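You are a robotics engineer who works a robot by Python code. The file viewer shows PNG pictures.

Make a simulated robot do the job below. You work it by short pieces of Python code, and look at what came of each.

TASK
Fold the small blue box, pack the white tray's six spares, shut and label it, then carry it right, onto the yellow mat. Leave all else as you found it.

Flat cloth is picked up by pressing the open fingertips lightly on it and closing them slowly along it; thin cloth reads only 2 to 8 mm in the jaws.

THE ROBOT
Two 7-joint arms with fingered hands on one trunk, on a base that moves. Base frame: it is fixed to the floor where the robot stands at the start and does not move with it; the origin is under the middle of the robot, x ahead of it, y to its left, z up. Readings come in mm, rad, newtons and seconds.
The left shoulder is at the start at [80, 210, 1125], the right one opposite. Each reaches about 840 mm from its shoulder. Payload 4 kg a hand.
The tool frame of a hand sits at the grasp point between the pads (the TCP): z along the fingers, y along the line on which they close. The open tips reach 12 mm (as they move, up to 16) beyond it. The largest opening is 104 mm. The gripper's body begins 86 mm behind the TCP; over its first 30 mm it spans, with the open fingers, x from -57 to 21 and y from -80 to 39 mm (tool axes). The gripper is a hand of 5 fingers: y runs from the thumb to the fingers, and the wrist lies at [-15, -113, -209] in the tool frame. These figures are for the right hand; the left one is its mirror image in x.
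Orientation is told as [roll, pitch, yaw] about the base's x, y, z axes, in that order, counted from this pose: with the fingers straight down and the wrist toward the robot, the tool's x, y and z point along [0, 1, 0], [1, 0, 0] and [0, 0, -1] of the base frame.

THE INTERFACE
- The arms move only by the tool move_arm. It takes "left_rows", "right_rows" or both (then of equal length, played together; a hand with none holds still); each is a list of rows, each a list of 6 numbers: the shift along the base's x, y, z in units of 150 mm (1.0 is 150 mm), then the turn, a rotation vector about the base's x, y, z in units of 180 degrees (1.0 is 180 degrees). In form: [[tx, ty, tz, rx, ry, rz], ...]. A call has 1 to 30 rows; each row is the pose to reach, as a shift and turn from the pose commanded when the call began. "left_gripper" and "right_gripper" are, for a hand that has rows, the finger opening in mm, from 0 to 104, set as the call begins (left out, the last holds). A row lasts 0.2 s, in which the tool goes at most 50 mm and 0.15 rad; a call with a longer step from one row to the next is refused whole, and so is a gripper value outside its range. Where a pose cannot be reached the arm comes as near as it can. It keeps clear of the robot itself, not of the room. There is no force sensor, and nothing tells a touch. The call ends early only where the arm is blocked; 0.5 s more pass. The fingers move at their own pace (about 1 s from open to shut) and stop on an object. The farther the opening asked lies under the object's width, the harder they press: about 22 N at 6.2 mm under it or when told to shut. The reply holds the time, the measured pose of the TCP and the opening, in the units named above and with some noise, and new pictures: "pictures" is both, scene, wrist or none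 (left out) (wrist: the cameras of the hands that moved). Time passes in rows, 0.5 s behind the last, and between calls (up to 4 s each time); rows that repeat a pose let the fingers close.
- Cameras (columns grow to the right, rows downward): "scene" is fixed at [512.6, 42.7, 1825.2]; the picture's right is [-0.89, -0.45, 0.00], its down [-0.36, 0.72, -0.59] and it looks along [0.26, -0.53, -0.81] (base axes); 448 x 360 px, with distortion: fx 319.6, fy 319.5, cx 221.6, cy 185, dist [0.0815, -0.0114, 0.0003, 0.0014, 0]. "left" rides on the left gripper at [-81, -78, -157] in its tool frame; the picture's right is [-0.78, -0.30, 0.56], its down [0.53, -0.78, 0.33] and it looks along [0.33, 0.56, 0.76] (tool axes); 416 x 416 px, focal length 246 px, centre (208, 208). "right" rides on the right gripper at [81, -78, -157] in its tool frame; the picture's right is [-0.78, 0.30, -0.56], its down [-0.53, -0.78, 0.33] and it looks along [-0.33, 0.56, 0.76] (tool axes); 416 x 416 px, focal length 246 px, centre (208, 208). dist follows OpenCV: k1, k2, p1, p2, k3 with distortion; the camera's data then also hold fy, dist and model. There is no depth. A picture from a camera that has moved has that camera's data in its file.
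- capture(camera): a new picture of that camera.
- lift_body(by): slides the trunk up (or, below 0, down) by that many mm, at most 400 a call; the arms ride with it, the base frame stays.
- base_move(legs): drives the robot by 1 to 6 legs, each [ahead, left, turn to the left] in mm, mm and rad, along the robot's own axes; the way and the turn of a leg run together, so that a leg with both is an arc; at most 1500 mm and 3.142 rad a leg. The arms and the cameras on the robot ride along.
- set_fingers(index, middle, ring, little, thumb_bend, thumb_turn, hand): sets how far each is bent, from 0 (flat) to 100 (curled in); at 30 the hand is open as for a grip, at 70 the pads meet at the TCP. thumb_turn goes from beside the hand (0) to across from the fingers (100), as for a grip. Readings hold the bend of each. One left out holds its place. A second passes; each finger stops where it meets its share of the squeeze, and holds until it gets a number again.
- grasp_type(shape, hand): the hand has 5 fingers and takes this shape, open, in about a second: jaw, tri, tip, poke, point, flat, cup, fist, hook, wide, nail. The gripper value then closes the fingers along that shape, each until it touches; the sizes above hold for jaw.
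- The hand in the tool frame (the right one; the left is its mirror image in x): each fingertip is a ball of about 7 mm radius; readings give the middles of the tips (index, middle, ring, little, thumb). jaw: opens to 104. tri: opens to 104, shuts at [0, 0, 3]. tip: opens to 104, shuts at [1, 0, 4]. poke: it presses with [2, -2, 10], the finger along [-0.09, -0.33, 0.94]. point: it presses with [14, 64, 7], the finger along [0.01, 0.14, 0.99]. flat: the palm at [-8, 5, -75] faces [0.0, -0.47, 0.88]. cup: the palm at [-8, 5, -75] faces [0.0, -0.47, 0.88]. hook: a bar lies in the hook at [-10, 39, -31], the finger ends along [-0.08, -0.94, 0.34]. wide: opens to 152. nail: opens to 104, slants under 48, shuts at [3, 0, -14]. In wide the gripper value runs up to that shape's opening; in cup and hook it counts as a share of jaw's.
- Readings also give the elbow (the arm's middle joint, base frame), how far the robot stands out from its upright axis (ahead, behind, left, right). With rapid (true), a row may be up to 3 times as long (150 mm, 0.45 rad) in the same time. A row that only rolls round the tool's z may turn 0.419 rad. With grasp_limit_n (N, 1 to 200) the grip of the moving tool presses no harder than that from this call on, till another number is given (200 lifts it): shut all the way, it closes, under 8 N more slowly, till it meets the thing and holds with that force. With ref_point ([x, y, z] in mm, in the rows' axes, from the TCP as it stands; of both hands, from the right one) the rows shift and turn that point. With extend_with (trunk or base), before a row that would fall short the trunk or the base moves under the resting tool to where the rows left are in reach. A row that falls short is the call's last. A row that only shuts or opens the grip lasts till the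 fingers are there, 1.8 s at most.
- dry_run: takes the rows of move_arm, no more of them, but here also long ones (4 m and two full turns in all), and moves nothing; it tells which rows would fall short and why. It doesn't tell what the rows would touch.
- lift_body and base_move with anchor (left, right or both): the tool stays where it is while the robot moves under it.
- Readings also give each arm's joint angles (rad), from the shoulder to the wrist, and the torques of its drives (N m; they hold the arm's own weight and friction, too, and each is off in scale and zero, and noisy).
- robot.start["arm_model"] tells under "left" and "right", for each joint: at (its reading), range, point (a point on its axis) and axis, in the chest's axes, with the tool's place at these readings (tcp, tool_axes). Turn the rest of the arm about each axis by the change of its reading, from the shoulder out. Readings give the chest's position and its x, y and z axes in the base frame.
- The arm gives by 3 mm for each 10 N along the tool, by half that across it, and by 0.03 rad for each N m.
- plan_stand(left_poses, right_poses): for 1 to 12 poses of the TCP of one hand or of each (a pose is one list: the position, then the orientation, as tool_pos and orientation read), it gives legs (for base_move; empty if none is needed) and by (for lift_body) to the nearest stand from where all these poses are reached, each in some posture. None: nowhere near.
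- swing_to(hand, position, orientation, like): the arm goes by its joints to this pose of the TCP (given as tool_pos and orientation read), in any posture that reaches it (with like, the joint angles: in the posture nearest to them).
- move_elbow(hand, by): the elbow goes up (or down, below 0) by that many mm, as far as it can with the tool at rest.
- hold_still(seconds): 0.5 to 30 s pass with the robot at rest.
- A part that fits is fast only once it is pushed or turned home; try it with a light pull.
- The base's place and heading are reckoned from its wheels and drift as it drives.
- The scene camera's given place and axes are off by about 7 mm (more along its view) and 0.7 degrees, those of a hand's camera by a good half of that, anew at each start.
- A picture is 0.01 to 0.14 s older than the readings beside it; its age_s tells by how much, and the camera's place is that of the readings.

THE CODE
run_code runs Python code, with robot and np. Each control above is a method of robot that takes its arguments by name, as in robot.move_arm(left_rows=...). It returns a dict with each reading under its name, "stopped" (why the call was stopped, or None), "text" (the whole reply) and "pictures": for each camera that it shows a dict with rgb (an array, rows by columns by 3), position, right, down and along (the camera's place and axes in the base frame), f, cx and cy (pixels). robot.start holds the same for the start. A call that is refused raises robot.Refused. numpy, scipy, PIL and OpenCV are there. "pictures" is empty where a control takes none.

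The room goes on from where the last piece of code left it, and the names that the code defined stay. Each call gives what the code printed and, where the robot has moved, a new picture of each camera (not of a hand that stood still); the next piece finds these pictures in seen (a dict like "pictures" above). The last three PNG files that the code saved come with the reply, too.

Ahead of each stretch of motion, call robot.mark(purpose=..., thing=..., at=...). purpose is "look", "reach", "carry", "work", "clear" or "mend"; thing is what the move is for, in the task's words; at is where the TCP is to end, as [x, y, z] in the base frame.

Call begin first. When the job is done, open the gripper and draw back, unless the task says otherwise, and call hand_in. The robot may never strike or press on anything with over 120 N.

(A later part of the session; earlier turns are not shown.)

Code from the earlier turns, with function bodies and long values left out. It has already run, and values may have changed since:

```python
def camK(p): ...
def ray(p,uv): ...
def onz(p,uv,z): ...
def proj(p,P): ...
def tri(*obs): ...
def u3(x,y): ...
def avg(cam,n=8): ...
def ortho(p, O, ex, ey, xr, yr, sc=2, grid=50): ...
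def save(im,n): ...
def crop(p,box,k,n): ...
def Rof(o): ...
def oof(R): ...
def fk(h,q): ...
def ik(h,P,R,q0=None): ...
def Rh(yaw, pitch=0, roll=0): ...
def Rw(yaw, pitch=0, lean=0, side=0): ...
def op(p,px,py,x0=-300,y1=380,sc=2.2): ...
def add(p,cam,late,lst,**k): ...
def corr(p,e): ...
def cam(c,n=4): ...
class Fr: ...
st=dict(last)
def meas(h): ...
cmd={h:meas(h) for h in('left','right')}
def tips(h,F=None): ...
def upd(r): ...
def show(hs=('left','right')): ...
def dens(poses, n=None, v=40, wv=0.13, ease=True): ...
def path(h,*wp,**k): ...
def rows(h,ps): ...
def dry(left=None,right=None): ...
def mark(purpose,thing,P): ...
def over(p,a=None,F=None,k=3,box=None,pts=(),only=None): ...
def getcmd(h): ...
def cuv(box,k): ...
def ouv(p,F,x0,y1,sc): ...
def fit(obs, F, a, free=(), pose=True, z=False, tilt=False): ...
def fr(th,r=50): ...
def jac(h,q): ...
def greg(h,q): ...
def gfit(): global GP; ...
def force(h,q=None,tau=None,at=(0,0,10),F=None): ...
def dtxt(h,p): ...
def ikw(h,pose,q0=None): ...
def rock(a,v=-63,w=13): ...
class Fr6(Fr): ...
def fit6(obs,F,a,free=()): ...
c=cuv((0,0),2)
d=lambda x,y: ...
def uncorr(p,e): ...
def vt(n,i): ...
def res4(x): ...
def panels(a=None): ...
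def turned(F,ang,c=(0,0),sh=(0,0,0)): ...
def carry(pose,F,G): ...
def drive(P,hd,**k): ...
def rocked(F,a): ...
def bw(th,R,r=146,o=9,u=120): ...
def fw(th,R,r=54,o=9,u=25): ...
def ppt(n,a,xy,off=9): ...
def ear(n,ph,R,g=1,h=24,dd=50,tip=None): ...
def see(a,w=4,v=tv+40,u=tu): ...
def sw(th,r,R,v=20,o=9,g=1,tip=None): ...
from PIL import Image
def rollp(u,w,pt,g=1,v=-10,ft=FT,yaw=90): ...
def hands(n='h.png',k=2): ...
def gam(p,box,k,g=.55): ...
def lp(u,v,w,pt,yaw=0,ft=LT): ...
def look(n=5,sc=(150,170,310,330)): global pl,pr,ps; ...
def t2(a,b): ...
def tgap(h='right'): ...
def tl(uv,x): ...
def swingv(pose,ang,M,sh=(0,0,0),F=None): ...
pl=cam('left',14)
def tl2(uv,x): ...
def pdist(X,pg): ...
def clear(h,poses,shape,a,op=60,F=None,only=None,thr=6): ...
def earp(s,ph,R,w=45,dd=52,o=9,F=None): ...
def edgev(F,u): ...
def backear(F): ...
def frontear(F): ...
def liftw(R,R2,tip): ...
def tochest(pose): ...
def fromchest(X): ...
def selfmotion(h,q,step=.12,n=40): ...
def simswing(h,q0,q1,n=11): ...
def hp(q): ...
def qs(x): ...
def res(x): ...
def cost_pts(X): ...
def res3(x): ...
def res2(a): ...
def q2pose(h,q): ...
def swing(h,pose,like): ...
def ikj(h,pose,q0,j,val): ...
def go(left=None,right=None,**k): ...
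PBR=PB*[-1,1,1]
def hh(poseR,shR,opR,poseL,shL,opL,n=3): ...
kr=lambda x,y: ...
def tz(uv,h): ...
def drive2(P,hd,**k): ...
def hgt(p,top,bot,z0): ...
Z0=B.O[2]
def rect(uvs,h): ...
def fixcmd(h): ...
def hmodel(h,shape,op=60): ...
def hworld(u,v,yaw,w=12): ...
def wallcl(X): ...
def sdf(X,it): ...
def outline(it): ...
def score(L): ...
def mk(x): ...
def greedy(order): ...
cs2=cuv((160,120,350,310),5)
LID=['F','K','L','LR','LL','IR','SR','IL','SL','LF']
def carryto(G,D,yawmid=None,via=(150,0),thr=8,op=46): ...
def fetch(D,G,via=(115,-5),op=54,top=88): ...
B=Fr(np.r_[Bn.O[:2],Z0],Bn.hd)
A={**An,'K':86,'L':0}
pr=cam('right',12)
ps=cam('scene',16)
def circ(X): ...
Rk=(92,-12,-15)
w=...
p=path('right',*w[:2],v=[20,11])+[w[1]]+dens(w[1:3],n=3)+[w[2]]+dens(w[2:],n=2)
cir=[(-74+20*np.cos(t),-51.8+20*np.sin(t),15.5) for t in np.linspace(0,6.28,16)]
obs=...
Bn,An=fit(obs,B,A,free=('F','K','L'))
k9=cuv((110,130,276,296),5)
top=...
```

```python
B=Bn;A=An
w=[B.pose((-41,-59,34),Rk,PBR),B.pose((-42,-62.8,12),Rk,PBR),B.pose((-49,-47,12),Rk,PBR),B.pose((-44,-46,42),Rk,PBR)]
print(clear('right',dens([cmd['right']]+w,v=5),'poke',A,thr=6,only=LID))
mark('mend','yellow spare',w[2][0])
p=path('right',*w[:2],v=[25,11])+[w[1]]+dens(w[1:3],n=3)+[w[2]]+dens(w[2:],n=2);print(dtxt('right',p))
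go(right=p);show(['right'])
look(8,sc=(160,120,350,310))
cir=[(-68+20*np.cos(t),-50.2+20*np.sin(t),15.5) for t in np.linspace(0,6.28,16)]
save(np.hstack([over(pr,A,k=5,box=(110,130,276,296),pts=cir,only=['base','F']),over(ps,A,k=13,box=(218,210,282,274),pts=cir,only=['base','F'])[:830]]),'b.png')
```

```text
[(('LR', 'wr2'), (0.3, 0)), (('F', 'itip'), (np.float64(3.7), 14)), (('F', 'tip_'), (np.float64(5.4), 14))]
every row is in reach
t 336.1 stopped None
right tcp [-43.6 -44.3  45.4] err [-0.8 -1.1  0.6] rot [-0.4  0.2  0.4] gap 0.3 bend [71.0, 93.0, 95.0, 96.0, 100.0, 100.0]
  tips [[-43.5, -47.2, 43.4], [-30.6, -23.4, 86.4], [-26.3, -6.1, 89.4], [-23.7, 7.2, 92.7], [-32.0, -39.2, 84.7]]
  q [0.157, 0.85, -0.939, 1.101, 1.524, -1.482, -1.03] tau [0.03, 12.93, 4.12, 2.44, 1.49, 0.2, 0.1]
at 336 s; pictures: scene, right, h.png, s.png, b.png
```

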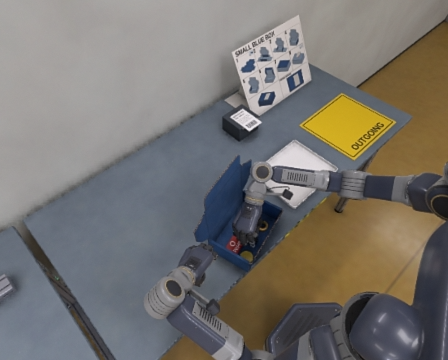

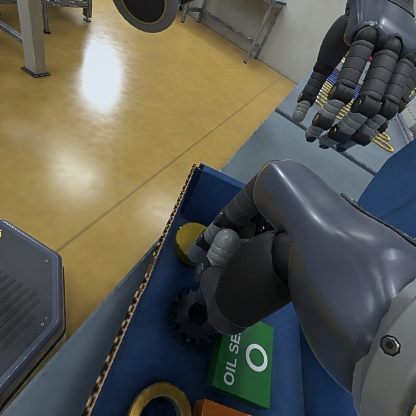

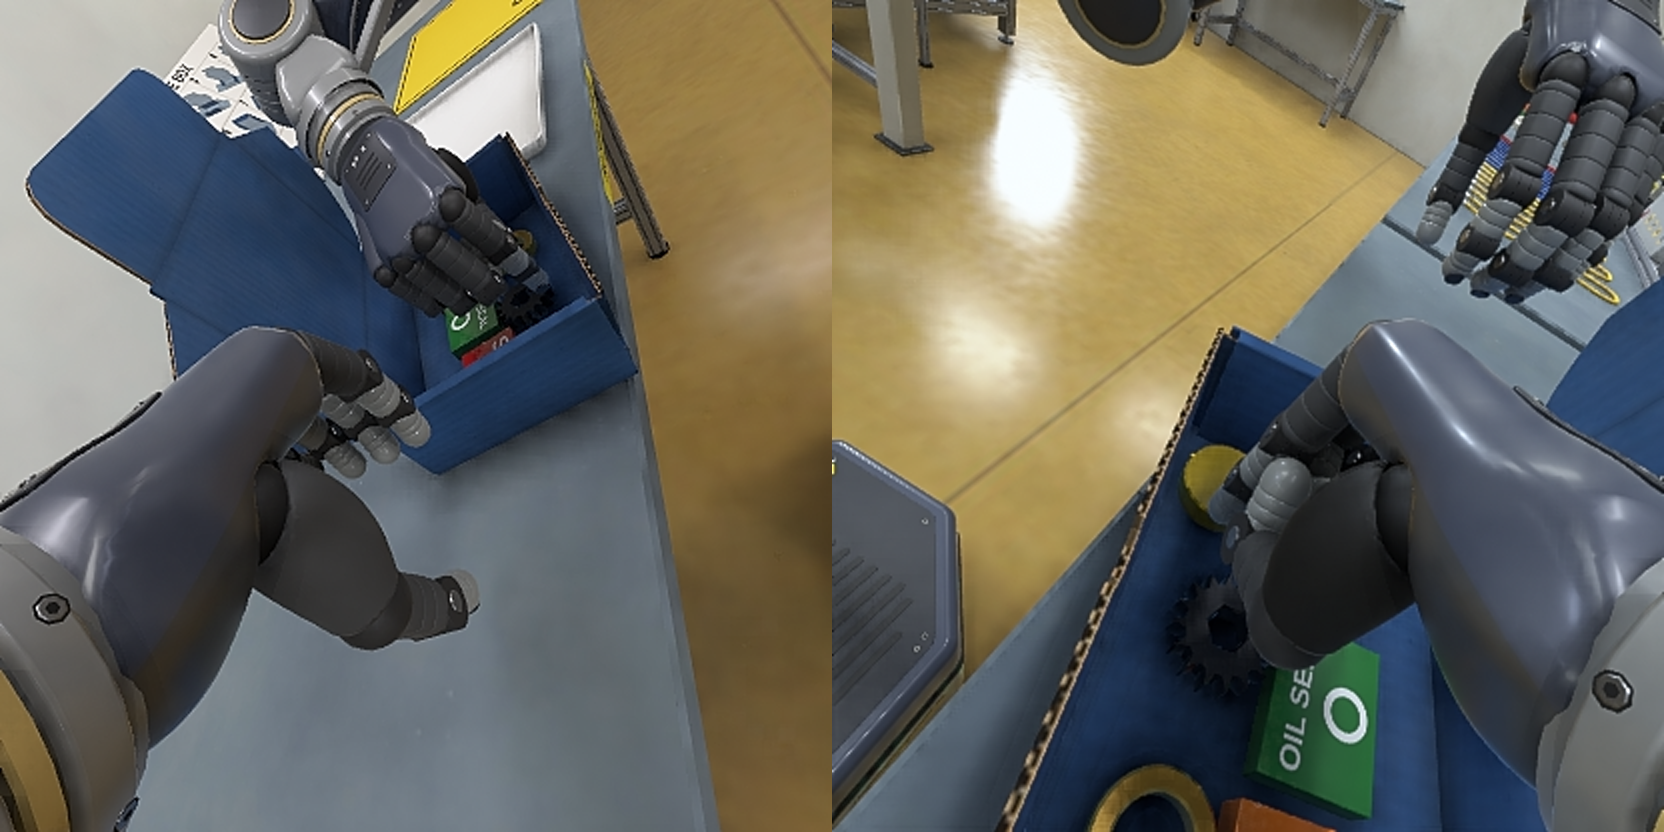

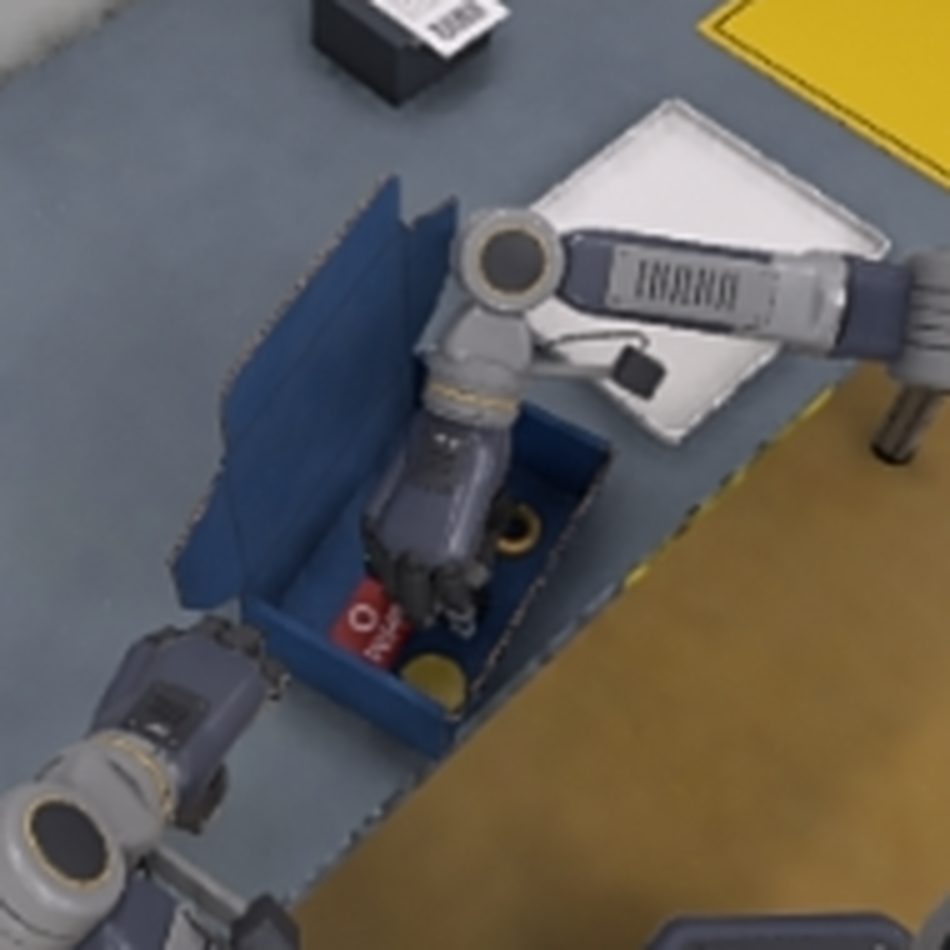

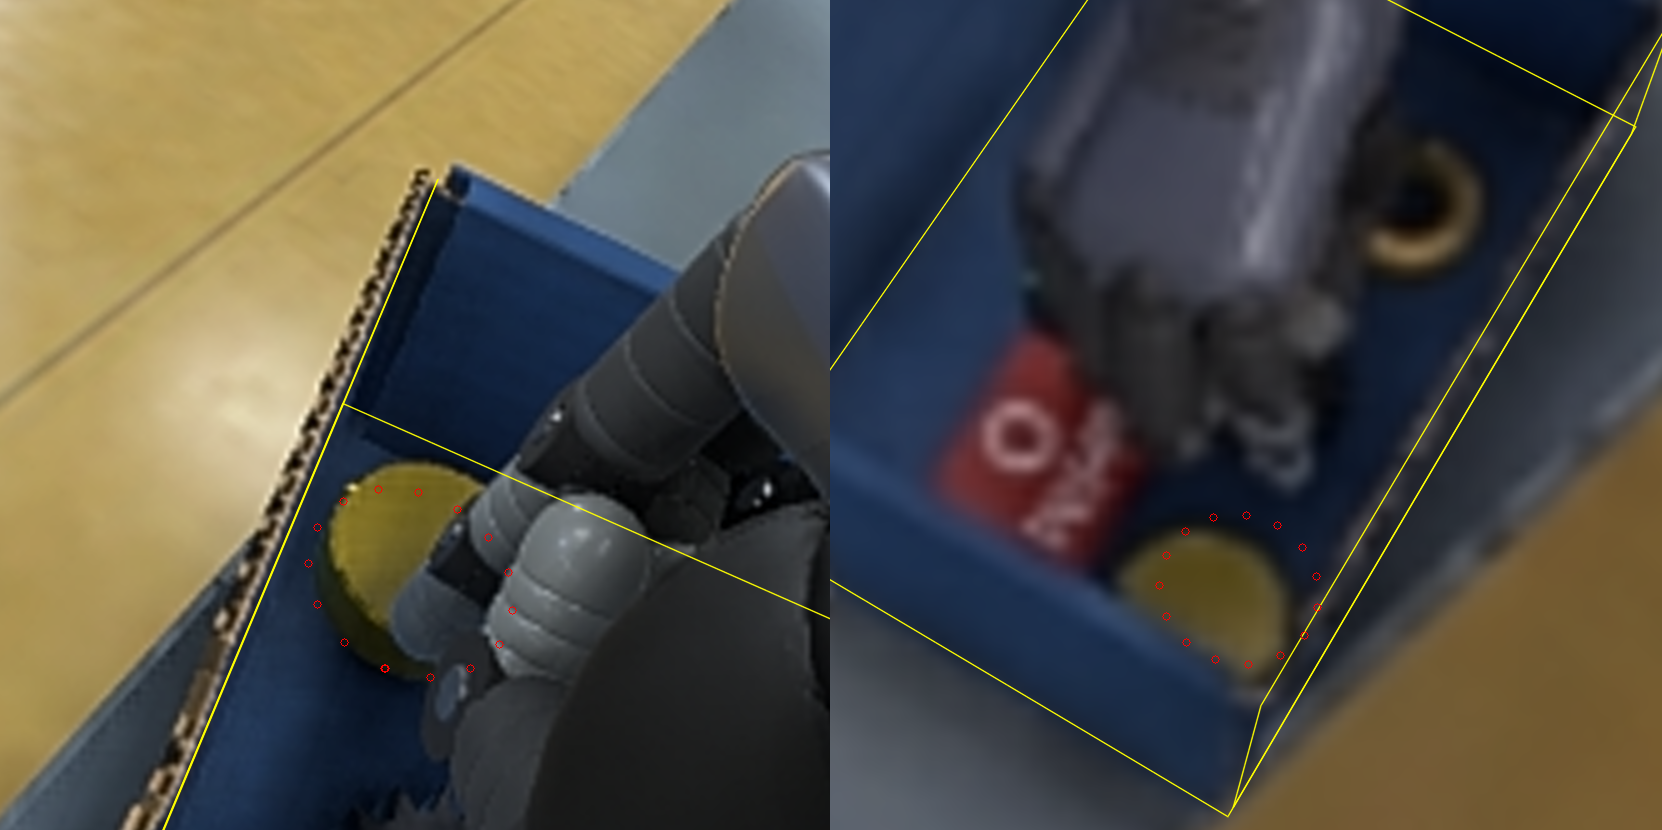

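```python
Rp=(55,-40,15)
w=[B.pose((-42,-50,92),(85,-16,-8),PBR),B.pose((-55,-100,88),(62,-34,10),PBR),B.pose((-60,-98,40),Rp,PBR),B.pose((-60,-84,38),Rp,PBR)]
print(clear('right',dens([cmd['right']]+w,v=6),'poke',A,thr=8,only=LID))
w2=[w[-1],B.pose((-58,-34,38),Rp,PBR)]
w3=[w2[-1],B.pose((-50,-70,50),Rp,PBR),B.pose((0,-130,170),(25,-60,0))]
p=path('right',*w,v=[30,40,30,14])+dens(w2,v=14)+dens(w3,v=[35,45]);print(len(p),dtxt('right',p),min(hh(q,'poke',0,meas('left'),'jaw',56,1) for q in p))
print(B.loc(np.r_[st['robot x, y, heading'][:2],0]),np.degrees(st['robot x, y, heading'][2])-B.hd)
```

```text
[(('F', 'itip'), (np.float64(0.3), 27)), (('F', 'idip'), (np.float64(7.2), 27))]
20 every row is in reach [(103.0, 'lmcp', 'ipip')]
[ -58.9  -476.88 -821.29] -11.103108609767368
at 336 s; pictures: scene
```

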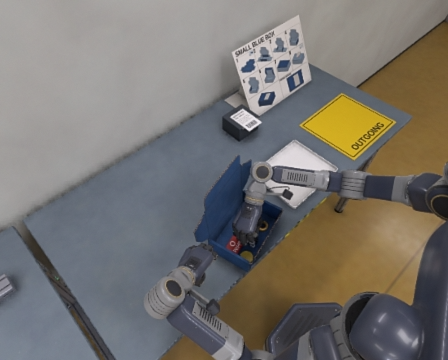

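```python
w3=[w2[-1],B.pose((-52,-62,52),Rp,PBR),B.pose((-30,-62,120),(40,-48,8)),B.pose((15,-25,215),(8,-66,0))]
p1=path('right',*w,v=[30,40,30,14]);p2=dens(w2,v=14);p3=dens(w3,v=[30,45,45]);print(dtxt('right',p1+p2+p3))
mark('mend','small blue box',w2[-1][0]);go(right=p1+p2+p3[:1])
mark('reach','front flap of the lid',w3[-1][0]);go(right=p3[1:])
upd(robot.grasp_type(shape='jaw',hand='right'));show()
look(6,sc=(160,120,350,310))
```

```text
every row is in reach
t 343.0 stopped None
left tcp [-216.1   20.5  112.6] err [-1.5  1.3  0.6] rot [ 0.4 -0.4 -0.1] gap 55.5 bend [49.0, 48.0, 48.0, 49.0, 50.0, 100.0]
  tips [[-180.6, 18.3, 115.1], [-181.5, 35.4, 116.3], [-184.0, 51.8, 120.4], [-186.3, 65.1, 131.8], [-249.8, 17.5, 103.0]]
  q [0.888, 0.649, -0.557, 1.553, 1.272, -1.855, -1.134] tau [-0.07, 8.83, 1.61, 4.22, 1.05, 0.51, -0.01]
right tcp [ 11.  -24.8 215.1] err [-4.   0.2  0.1] rot [-0.1  0.2  0.3] gap 94.8 bend [32.0, 32.0, 33.0, 41.0, 35.0, 98.0]
  tips [[0.7, 0.3, 266.0], [18.1, 3.2, 265.6], [34.4, 2.6, 264.7], [52.5, -12.6, 265.8], [12.9, -45.9, 162.7]]
  q [0.625, -0.459, -1.009, 2.07, 1.201, -0.096, -1.574] tau [-0.21, -2.49, -3.62, 3.7, 0.3, 0.02, 0.04]
at 345 s; pictures: scene, right, h.png, s.png
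```

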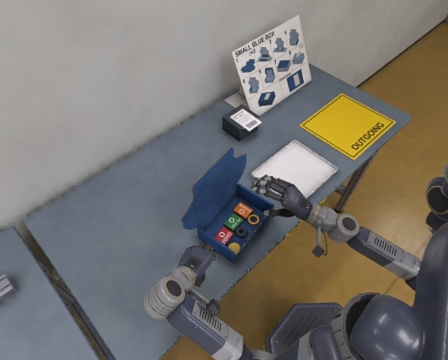

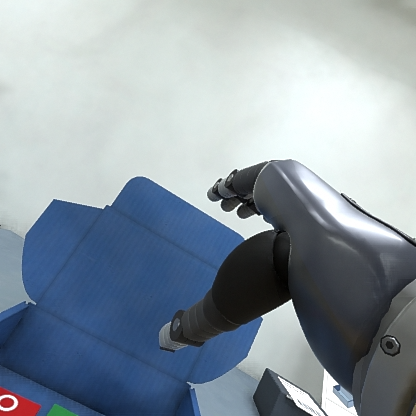

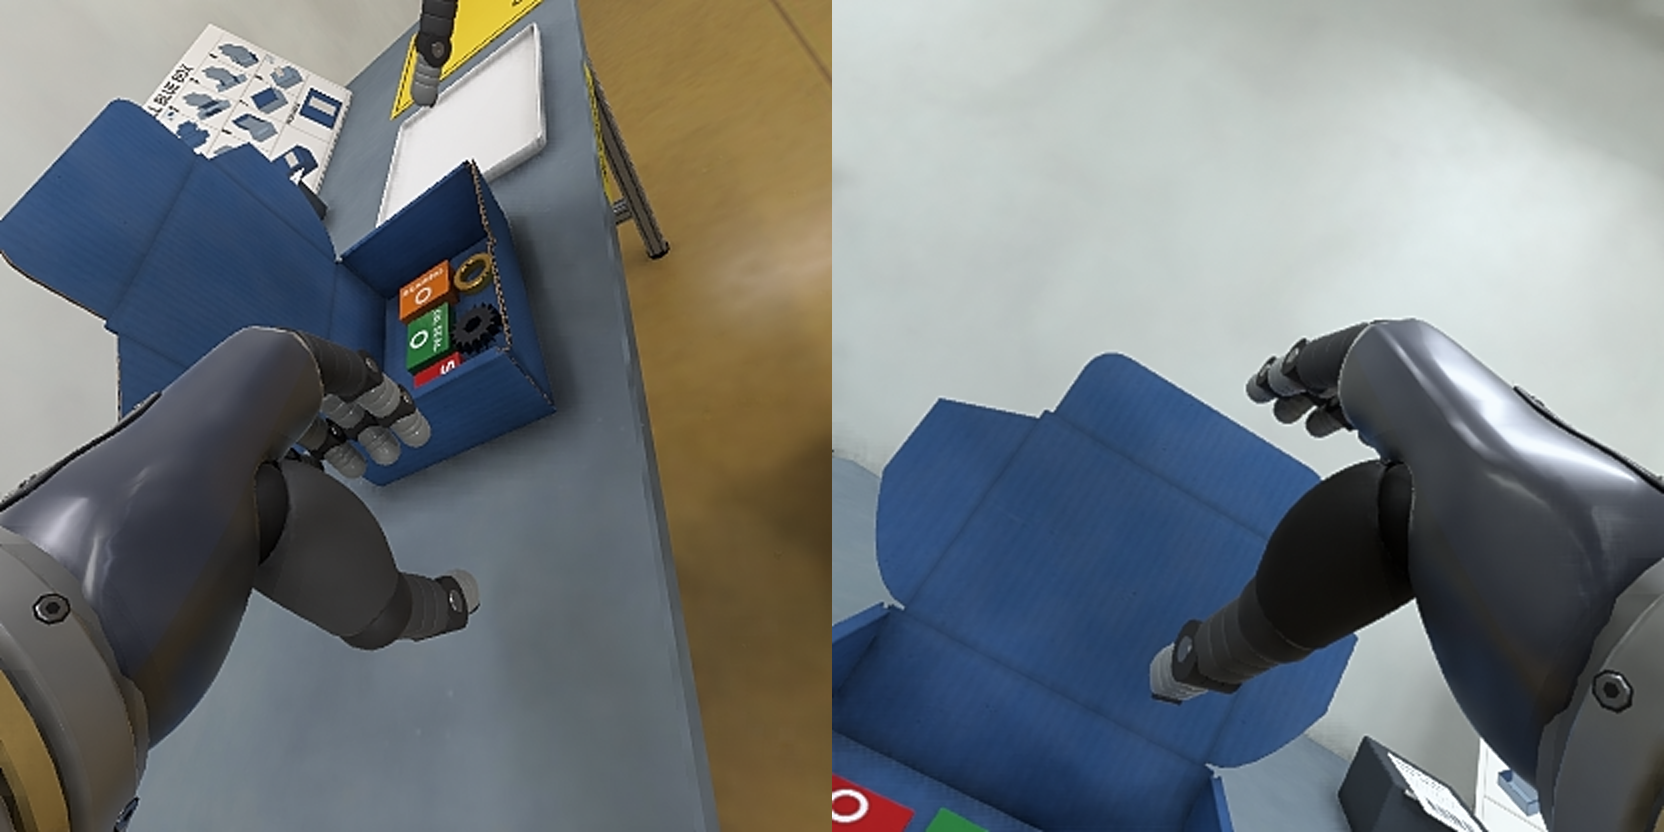

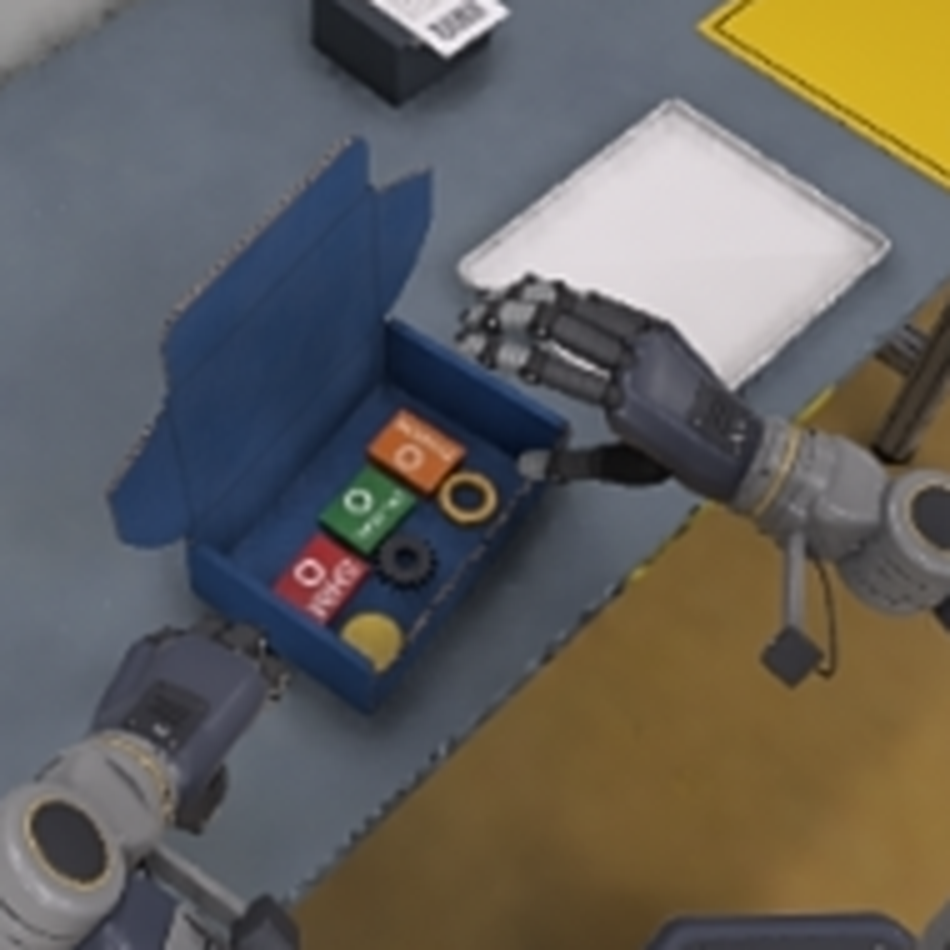

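```python
print(panels(A)['LR'].round(0).tolist(),panels(A)['L'].round(0).tolist())
obs=[(pl,'base',0,c(556,410)),(pl,'base',3,c(384,486)),(pl,'F',2,c(472,162)),(pl,'F',3,c(508,347)),(pl,'L',3,c(104,321)),(pl,'L',2,c(195,153)),(pl,'LR',5,c(247,143)),(pl,'LF',(4,5),c(50,165)),
(pr,'L',3,d(1044,409)),(pr,'LL',5,d(941,398)),(pr,'K',3,d(888,602)),(pr,'K',2,d(1210,768)),(pr,'LR',4,d(1326,712)),(pr,'LR',5,d(1358,640)),(pr,'LF',(4,5),d(1250,430)),
(ps,'base',0,cs2(369,716)),(ps,'F',2,cs2(570,424)),(ps,'LL',5,cs2(108,495)),(ps,'LR',5,cs2(431,169))]
Bn,An=fit(obs,Fr(B.P(0,40,0),B.hd-6),{**A,'LL':0,'LF':0},free=('F','K','L','LF','LR','LL'))
save(np.hstack([over(pl,An,F=Bn,k=2),over(pr,An,F=Bn,k=2)]),'h.png');save(over(ps,An,F=Bn,k=5,box=(160,120,350,310)),'s.png')
B=Bn;A=An;print(panels(A)['LF'].round(1)[[0,4]],tips('left').round(0),tips('right').round(0))
```

```text
[[104.0, 80.0, 69.0], [119.0, 78.0, 75.0], [133.0, 77.0, 87.0], [148.0, 77.0, 106.0], [163.0, 77.0, 132.0], [163.0, 81.0, 185.0], [104.0, 90.0, 205.0]] [[-104.0, 80.0, 67.0], [104.0, 80.0, 67.0], [104.0, 91.0, 211.0], [-104.0, 91.0, 211.0]]
shift [5.4 7.5 0.  1.5] T [146.7  35.8   0. ] 9.8 {'F': 86.3, 'K': 82.3, 'L': 6.4, 'LF': 15.4, 'LR': 7.2, 'LL': -5.9} res [-0.9 -0.2 -1.8  0.4 -2.  -0.8  0.2 -1.4  1.2  2.6  2.2 -0.1 -0.6 -0.5 -0.1 -1.6  1.3 -1.5  1.2  0.3  2.9  0.6  1.4 -1.2  1.1  0.  -0.2  0.3 -0.1  0.4 -0.6
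  1.2 -1.7  0.2 -0.4  0.3]
[[-100.    86.6  210.9]
 [  82.2   71.5  270.7]] [[-184.  -43.  115.]
 [-186.  -26.  116.]
 [-190.  -10.  120.]
 [-193.    3.  132.]
 [-253.  -49.  103.]] [[ -2. -47. 266.]
 [ 15. -43. 266.]
 [ 32. -42. 265.]
 [ 51. -56. 266.]
 [ 14. -92. 163.]]
at 345 s; pictures: h.png, s.png
```

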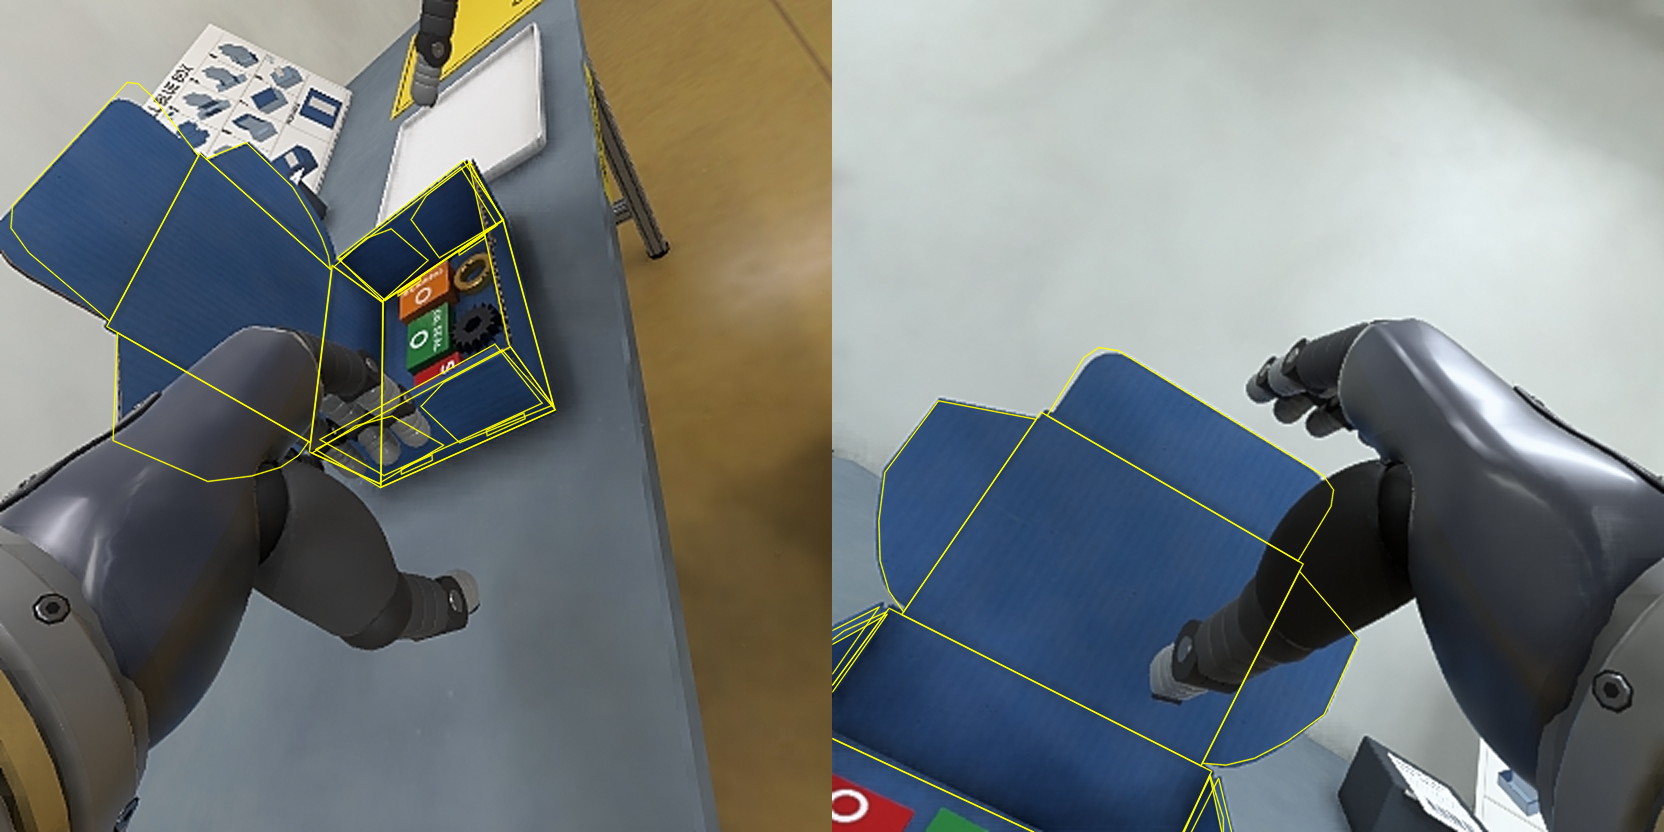

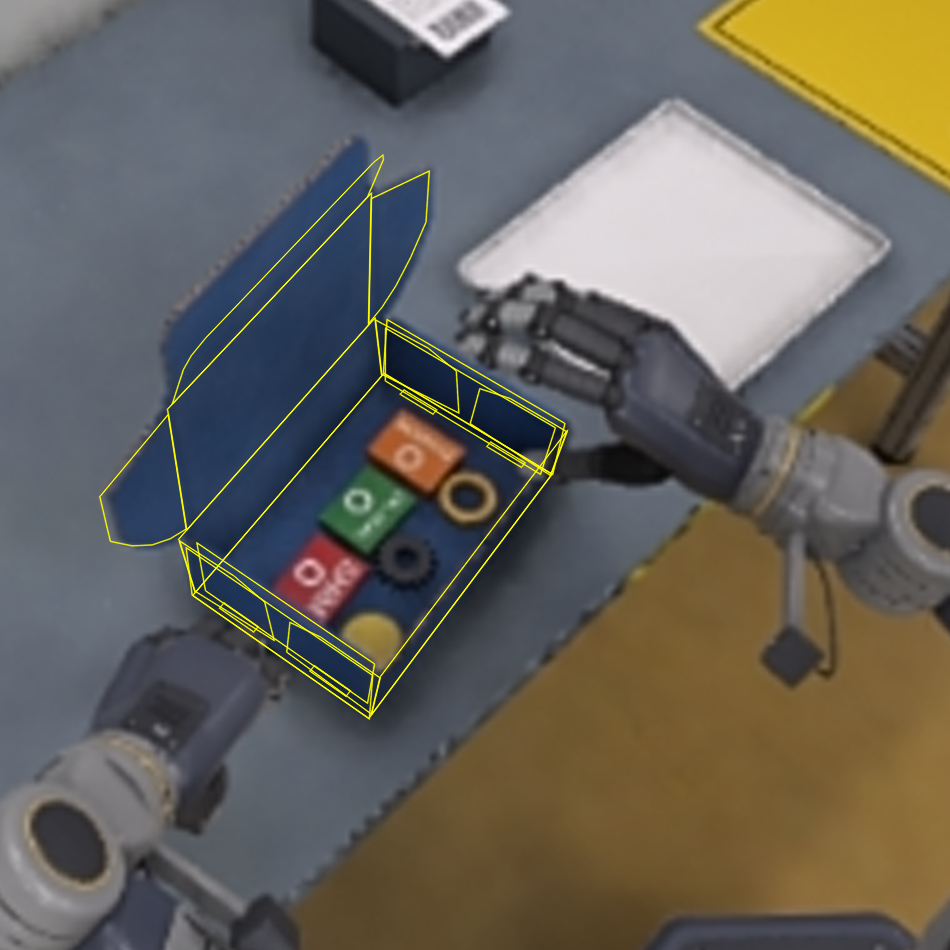

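```python
import inspect
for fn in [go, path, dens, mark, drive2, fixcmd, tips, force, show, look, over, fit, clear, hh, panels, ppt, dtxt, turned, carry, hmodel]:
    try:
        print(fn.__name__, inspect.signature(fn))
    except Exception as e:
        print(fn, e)
print(A)
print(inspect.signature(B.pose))
look(300,2)
show()
```

```text
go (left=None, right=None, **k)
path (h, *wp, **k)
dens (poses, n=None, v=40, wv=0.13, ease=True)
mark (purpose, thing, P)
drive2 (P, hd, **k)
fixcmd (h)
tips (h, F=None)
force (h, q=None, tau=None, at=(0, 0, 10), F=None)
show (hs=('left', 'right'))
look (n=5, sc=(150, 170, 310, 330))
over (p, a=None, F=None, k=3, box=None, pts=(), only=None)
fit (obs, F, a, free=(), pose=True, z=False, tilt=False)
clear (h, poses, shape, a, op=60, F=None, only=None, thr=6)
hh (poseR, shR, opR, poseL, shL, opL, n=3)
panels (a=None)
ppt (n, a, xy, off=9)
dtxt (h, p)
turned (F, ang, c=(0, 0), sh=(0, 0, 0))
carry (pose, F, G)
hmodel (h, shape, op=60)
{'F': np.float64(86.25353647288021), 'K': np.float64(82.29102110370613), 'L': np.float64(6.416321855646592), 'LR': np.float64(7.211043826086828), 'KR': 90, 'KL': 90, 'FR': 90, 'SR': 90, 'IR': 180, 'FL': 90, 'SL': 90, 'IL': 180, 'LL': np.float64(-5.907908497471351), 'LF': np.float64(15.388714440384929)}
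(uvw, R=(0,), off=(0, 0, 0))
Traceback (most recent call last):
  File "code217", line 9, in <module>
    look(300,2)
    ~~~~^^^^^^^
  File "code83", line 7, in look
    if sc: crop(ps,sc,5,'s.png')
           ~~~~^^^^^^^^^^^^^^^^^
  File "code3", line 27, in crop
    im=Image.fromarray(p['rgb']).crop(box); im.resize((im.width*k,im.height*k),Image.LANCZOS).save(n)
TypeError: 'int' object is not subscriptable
at 468 s; pictures: h.png
```

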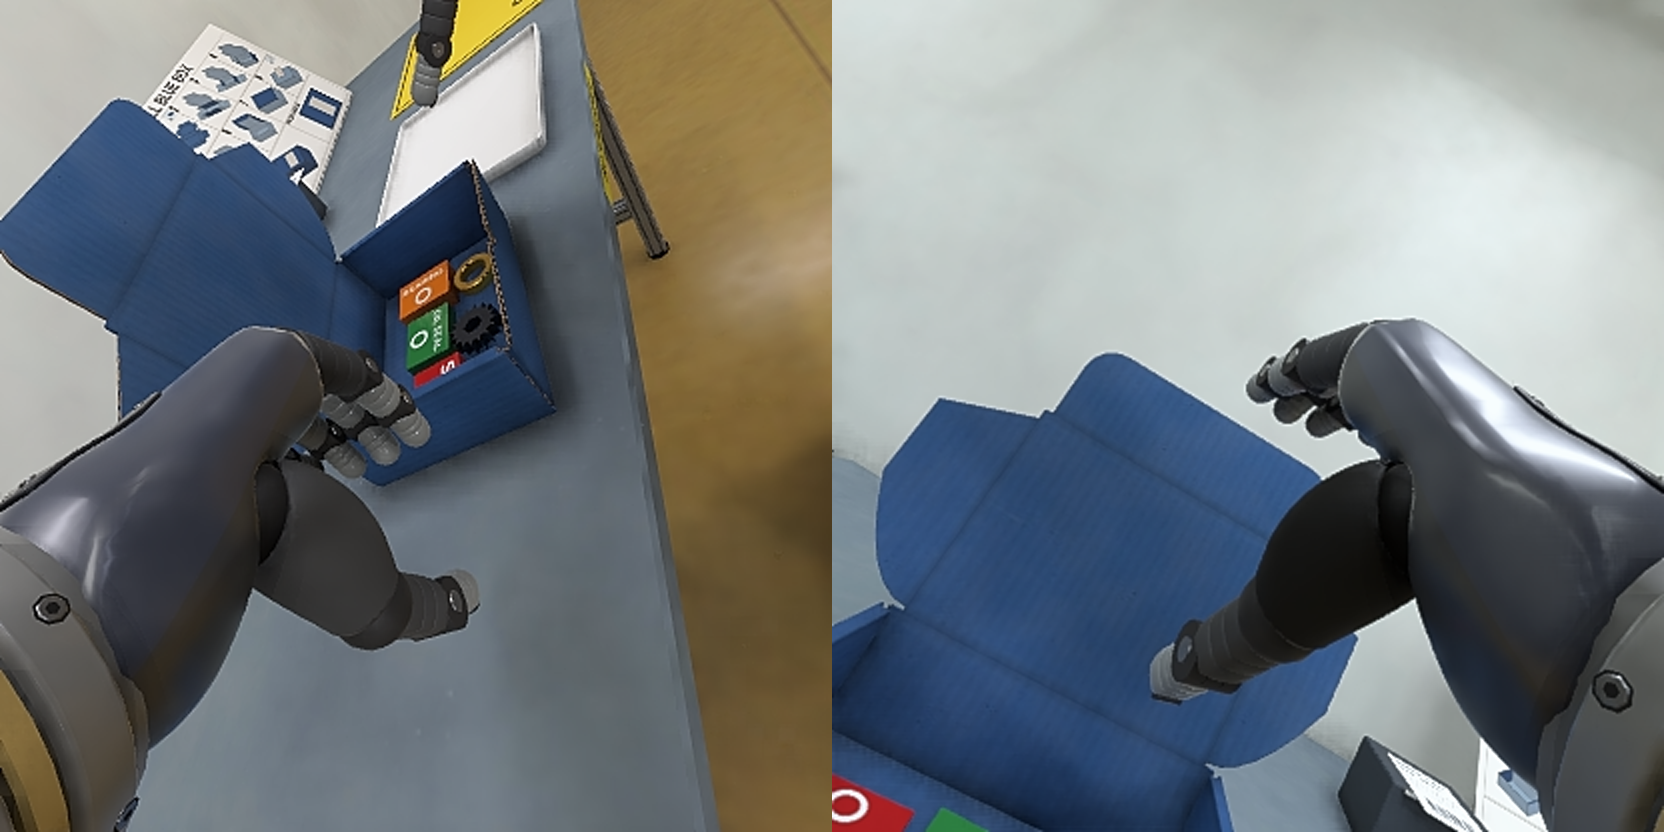

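```python
look(6,(160,120,350,310))
A.update(LF=0,LL=0,LR=5,K=84,L=3)
im=np.hstack([over(pl,A,k=2),over(pr,A,k=2)]);Image.fromarray(im).save('o.png')
Image.fromarray(over(ps,A,k=5,box=(160,120,350,310))).save('o2.png')
show()
for k in ['K','L','LF','LR','LL','F']: print(k,panels(A)[k].round(1).tolist())
```

```text
t 343.0 stopped None
left tcp [-219.6  -43.6  112.6] err [-1.6  1.2  0.6] rot [ 0.4 -0.4 -0.1] gap 55.5 bend [49.0, 48.0, 48.0, 49.0, 50.0, 100.0]
  tips [[-184.0, -43.0, 115.1], [-186.2, -26.0, 116.3], [-190.0, -9.8, 120.4], [-193.3, 3.3, 131.8], [-253.0, -49.1, 103.0]]
  q [0.888, 0.649, -0.557, 1.553, 1.272, -1.855, -1.134] tau [-0.07, 8.83, 1.61, 4.22, 1.05, 0.51, -0.01]
right tcp [ 10.4 -71.1 215.1] err [-4.  -0.2  0.1] rot [-0.1  0.2  0.3] gap 94.8 bend [32.0, 32.0, 33.0, 41.0, 35.0, 98.0]
  tips [[-1.9, -46.9, 266.0], [15.3, -42.6, 265.6], [31.6, -42.0, 264.7], [50.8, -55.7, 265.8], [13.9, -91.9, 162.7]]
  q [0.625, -0.459, -1.009, 2.07, 1.201, -0.096, -1.574] tau [-0.21, -2.49, -3.62, 3.7, 0.3, 0.02, 0.04]
K [[-112.6, 74.2, 0.0], [112.6, 74.2, 0.0], [112.6, 81.3, 67.2], [-112.6, 81.3, 67.2]]
L [[-104.4, 81.3, 67.2], [104.4, 81.3, 67.2], [104.4, 88.9, 211.0], [-104.4, 88.9, 211.0]]
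LF [[-100.0, 88.9, 211.0], [100.0, 88.9, 211.0], [99.0, 91.3, 256.8], [94.0, 91.8, 267.6], [82.2, 92.1, 272.6], [-82.2, 92.1, 272.6], [-94.0, 91.8, 267.6], [-99.0, 91.3, 256.8]]
LR [[104.4, 81.4, 68.9], [118.7, 80.5, 74.9], [133.5, 79.8, 86.9], [148.3, 79.5, 105.7], [163.1, 79.5, 131.5], [163.1, 82.3, 184.9], [104.4, 88.6, 205.4]]
LL [[-104.4, 81.4, 68.9], [-118.8, 81.7, 74.9], [-133.6, 82.3, 86.7], [-148.5, 83.3, 105.5], [-163.3, 84.7, 131.2], [-163.3, 87.5, 184.6], [-104.4, 88.6, 205.4]]
F [[-112.6, -74.2, 0.0], [112.6, -74.2, 0.0], [112.6, -78.6, 67.2], [-112.6, -78.6, 67.2]]
at 473 s; pictures: s.png, o.png, o2.png
```

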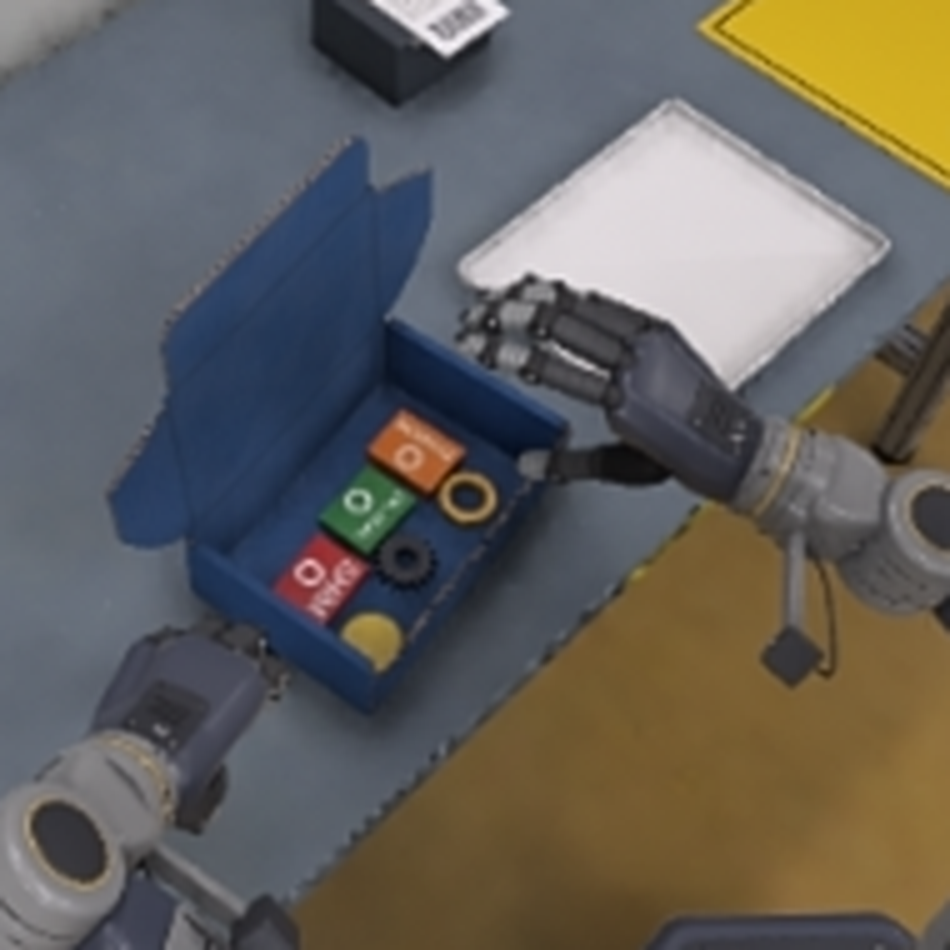

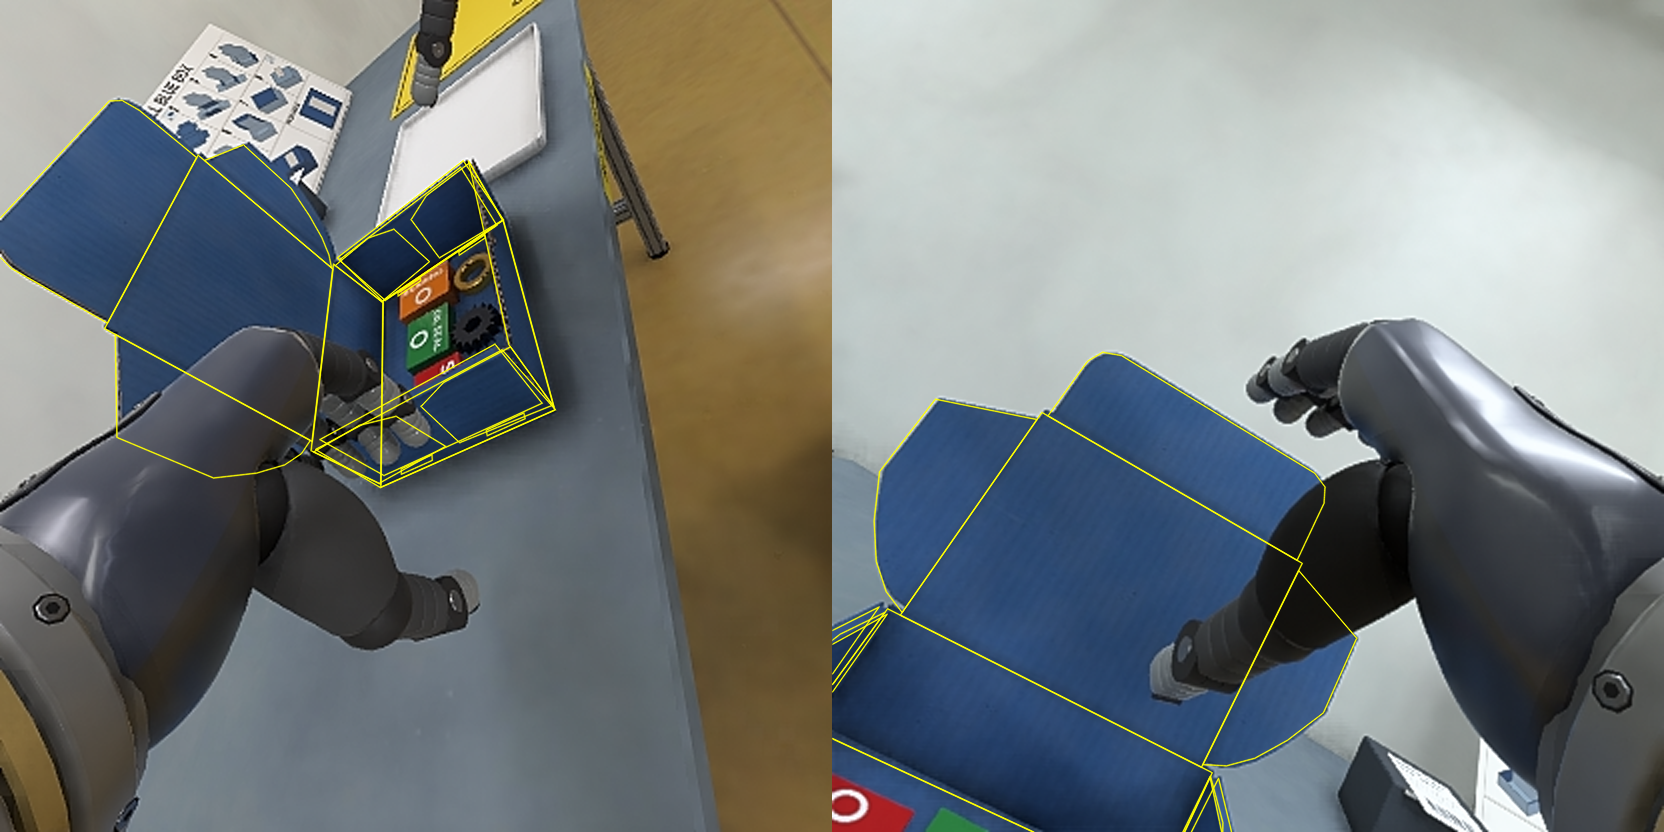

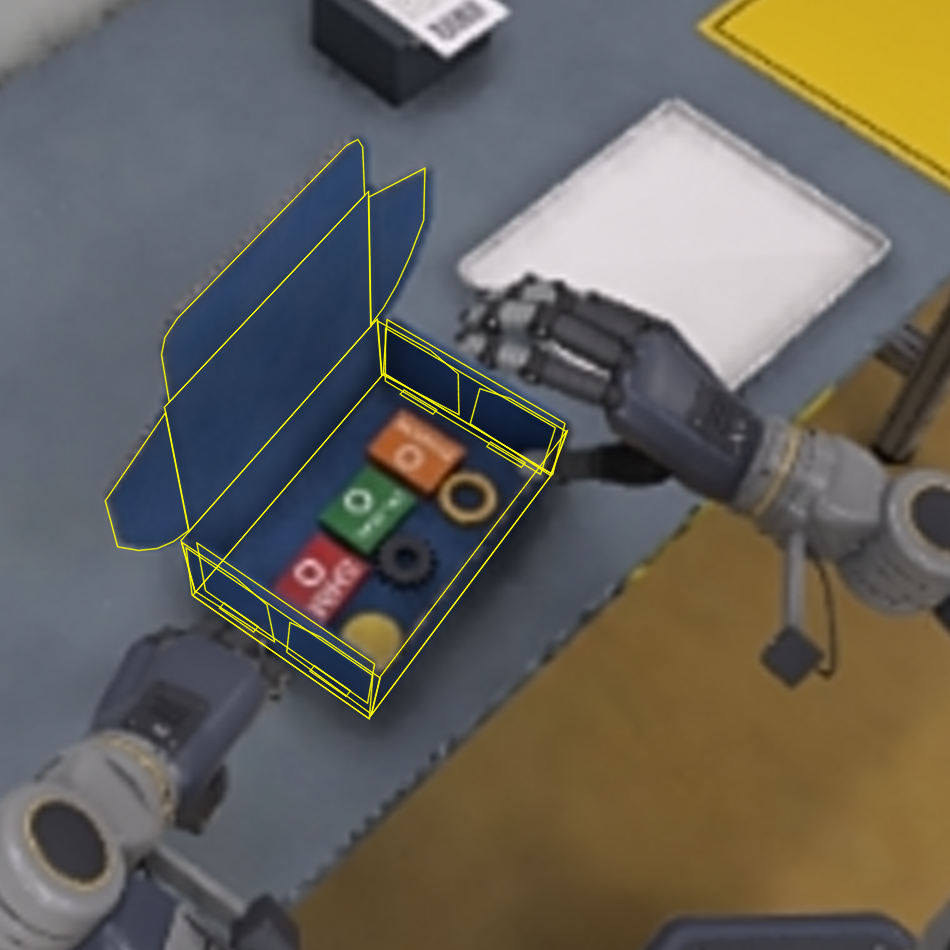

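```python
fixcmd('right')
Hh=np.array([81.3,67.2])
def lidpt(lam,th,s=62,off=0,a=144):
    l=np.radians(lam);p=np.radians(lam+th)
    return Hh+a*np.array([-np.sin(l),np.cos(l)])+s*np.array([-np.sin(p),np.cos(p)])+off*np.array([np.cos(p),np.sin(p)])
CP=(-11,54,-10);MT=(-11,59,4)
Rf=(10,-75,0,0);u0=12
pa=B.pose((u0,40,292),Rf,CP);pb=B.pose((u0,96,290),Rf,CP);pc=B.pose((u0,99,273),Rf,CP)
pp=path('right',pa,pb,pc,v=[40,35,15])
print(len(pp),dtxt('right',pp));print(clear('right',pp,'jaw',A,104,thr=10))
print('tip at hook',B.loc(pc[0]+pc[1]@np.array(MT)).round(1))
for lam,th in[(4,3),(5,20),(5,40),(5,60),(5,80),(5,103)]:
    e=lidpt(lam,th);p=B.pose((u0,e[0],e[1]),Rf,CP);t=B.loc(p[0]+p[1]@np.array(MT))
    a2={**A,'L':lam+6,'LF':th}
    print(lam,th,e.round(1),'tip',t.round(1),'face-tip',lidpt(lam,th,49,8.3).round(1),clear('right',[p],'jaw',a2,104,thr=8)[:4],dtxt('right',[p])[:60])
```

```text
right cmd shift [-0.3  0.7  2.8]
6 every row is in reach
[(('L', 'ttip'), (np.float64(-3.2), 5)), (('LF', 'idip'), (1.4, 5)), (('LF', 'ldip'), (3.2, 5)), (('LF', 'mdip'), (3.5, 5)), (('LF', 'rdip'), (3.5, 5)), (('LF', 'ltip'), (3.9, 5)), (('LF', 'itip'), (10.0, 5))]
tip at hook [  9.4 113.6 274.2]
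4 3 [ 63.7 272.4] tip [  9.4  78.3 273.6] face-tip [ 73.5 260.5] [(('LF', 'idip'), (-1.3, 0)), (('LF', 'ltip'), (-1.2, 0)), (('LF', 'mdip'), (-0.8, 0)), (('LF', 'rdip'), (-0.1, 0))] every row is in reach
5 20 [ 42.5 266.8] tip [  9.4  57.1 268. ] face-tip [ 55.6 258.6] [(('LF', 'idip'), (-1.4, 0)), (('LF', 'ltip'), (-1.3, 0)), (('LF', 'mdip'), (-0.9, 0)), (('LF', 'rdip'), (-0.1, 0))] every row is in reach
5 40 [ 24.9 254.5] tip [  9.4  39.5 255.7] face-tip [ 40.  251.2] [(('LF', 'idip'), (-1.4, 0)), (('LF', 'ltip'), (-1.4, 0)), (('LF', 'mdip'), (-1.0, 0)), (('LF', 'rdip'), (-0.2, 0))] every row is in reach
5 60 [ 12.6 236.9] tip [  9.4  27.2 238.1] face-tip [ 27.8 238.9] [(('LF', 'itip'), (np.float64(-2.3), 0)), (('LF', 'idip'), (-1.5, 0)), (('LF', 'ltip'), (np.float64(-1.5), 0)), (('LF', 'mdip'), (-1.1, 0))] every row is in reach
5 80 [  7.  216.1] tip [  9.4  21.6 217.3] face-tip [ 20.7 223.2] [(('LF', 'itip'), (np.float64(-5.9), 0)), (('LF', 'mtip'), (np.float64(-5.6), 0)), (('LF', 'rtip'), (np.float64(-4.7), 0)), (('LF', 'ltip'), (np.float64(-2.2), 0))] every row is in reach
5 103 [  9.8 191.5] tip [  9.4  24.4 192.7] face-tip [ 19.6 203.4] [(('LF', 'rtip'), (np.float64(-6.4), 0)), (('LF', 'itip'), (np.float64(-6.0), 0)), (('LF', 'mtip'), (np.float64(-5.1), 0)), (('LF', 'ltip'), (np.float64(-3.8), 0))] every row is in reach
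at 476 s; pictures: scene
```

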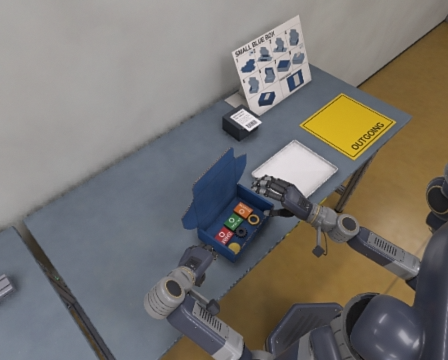

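```python
r=robot.capture(camera='scene');print(list(r.keys())[:12]);upd(r)
print(st['right_finger_gap'],st['right_fingertips']);fixcmd('right');show(['right'])
Rf=(10,-70,0,0)
pa=B.pose((u0,40,294),Rf,CP);pb=B.pose((u0,94,291),Rf,CP);pc=B.pose((u0,97,274),Rf,CP)
pp=path('right',pa,pb,pc,v=[40,35,15])
print(len(pp),dtxt('right',pp));print(clear('right',dens([cmd['right']]+pp,v=5),'jaw',A,104,thr=10))
```

```text
['stopped', 'text', 'taken', 'pictures']
94.8 [[6.5, 57.2, 3.2], [-11.2, 57.0, 3.7], [-27.2, 54.9, 1.4], [-42.9, 48.7, -15.1], [1.3, -56.4, 2.2]]
right cmd shift [0. 0. 0.]
t 343.0 stopped None
right tcp [ 10.4 -71.1 215.1] err [-3.3  0.3 -2.7] rot [-0.1  0.2  0.3] gap 94.8 bend [32.0, 32.0, 33.0, 41.0, 35.0, 98.0]
  tips [[-1.9, -46.9, 266.0], [15.3, -42.6, 265.6], [31.6, -42.0, 264.7], [50.8, -55.7, 265.8], [13.9, -91.9, 162.7]]
  q [0.625, -0.459, -1.009, 2.07, 1.201, -0.096, -1.574] tau [-0.21, -2.49, -3.62, 3.7, 0.3, 0.02, 0.04]
6 every row is in reach
[(('LF', 'idip'), (1.1, 34)), (('LF', 'mdip'), (3.0, 34)), (('LF', 'ltip'), (3.3, 34)), (('LF', 'rdip'), (3.5, 34)), (('LF', 'ldip'), (5.4, 34)), (('LF', 'itip'), (8.0, 34)), (('L', 'ttip'), (np.float64(8.6), 34))]
at 479 s; pictures: scene
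```

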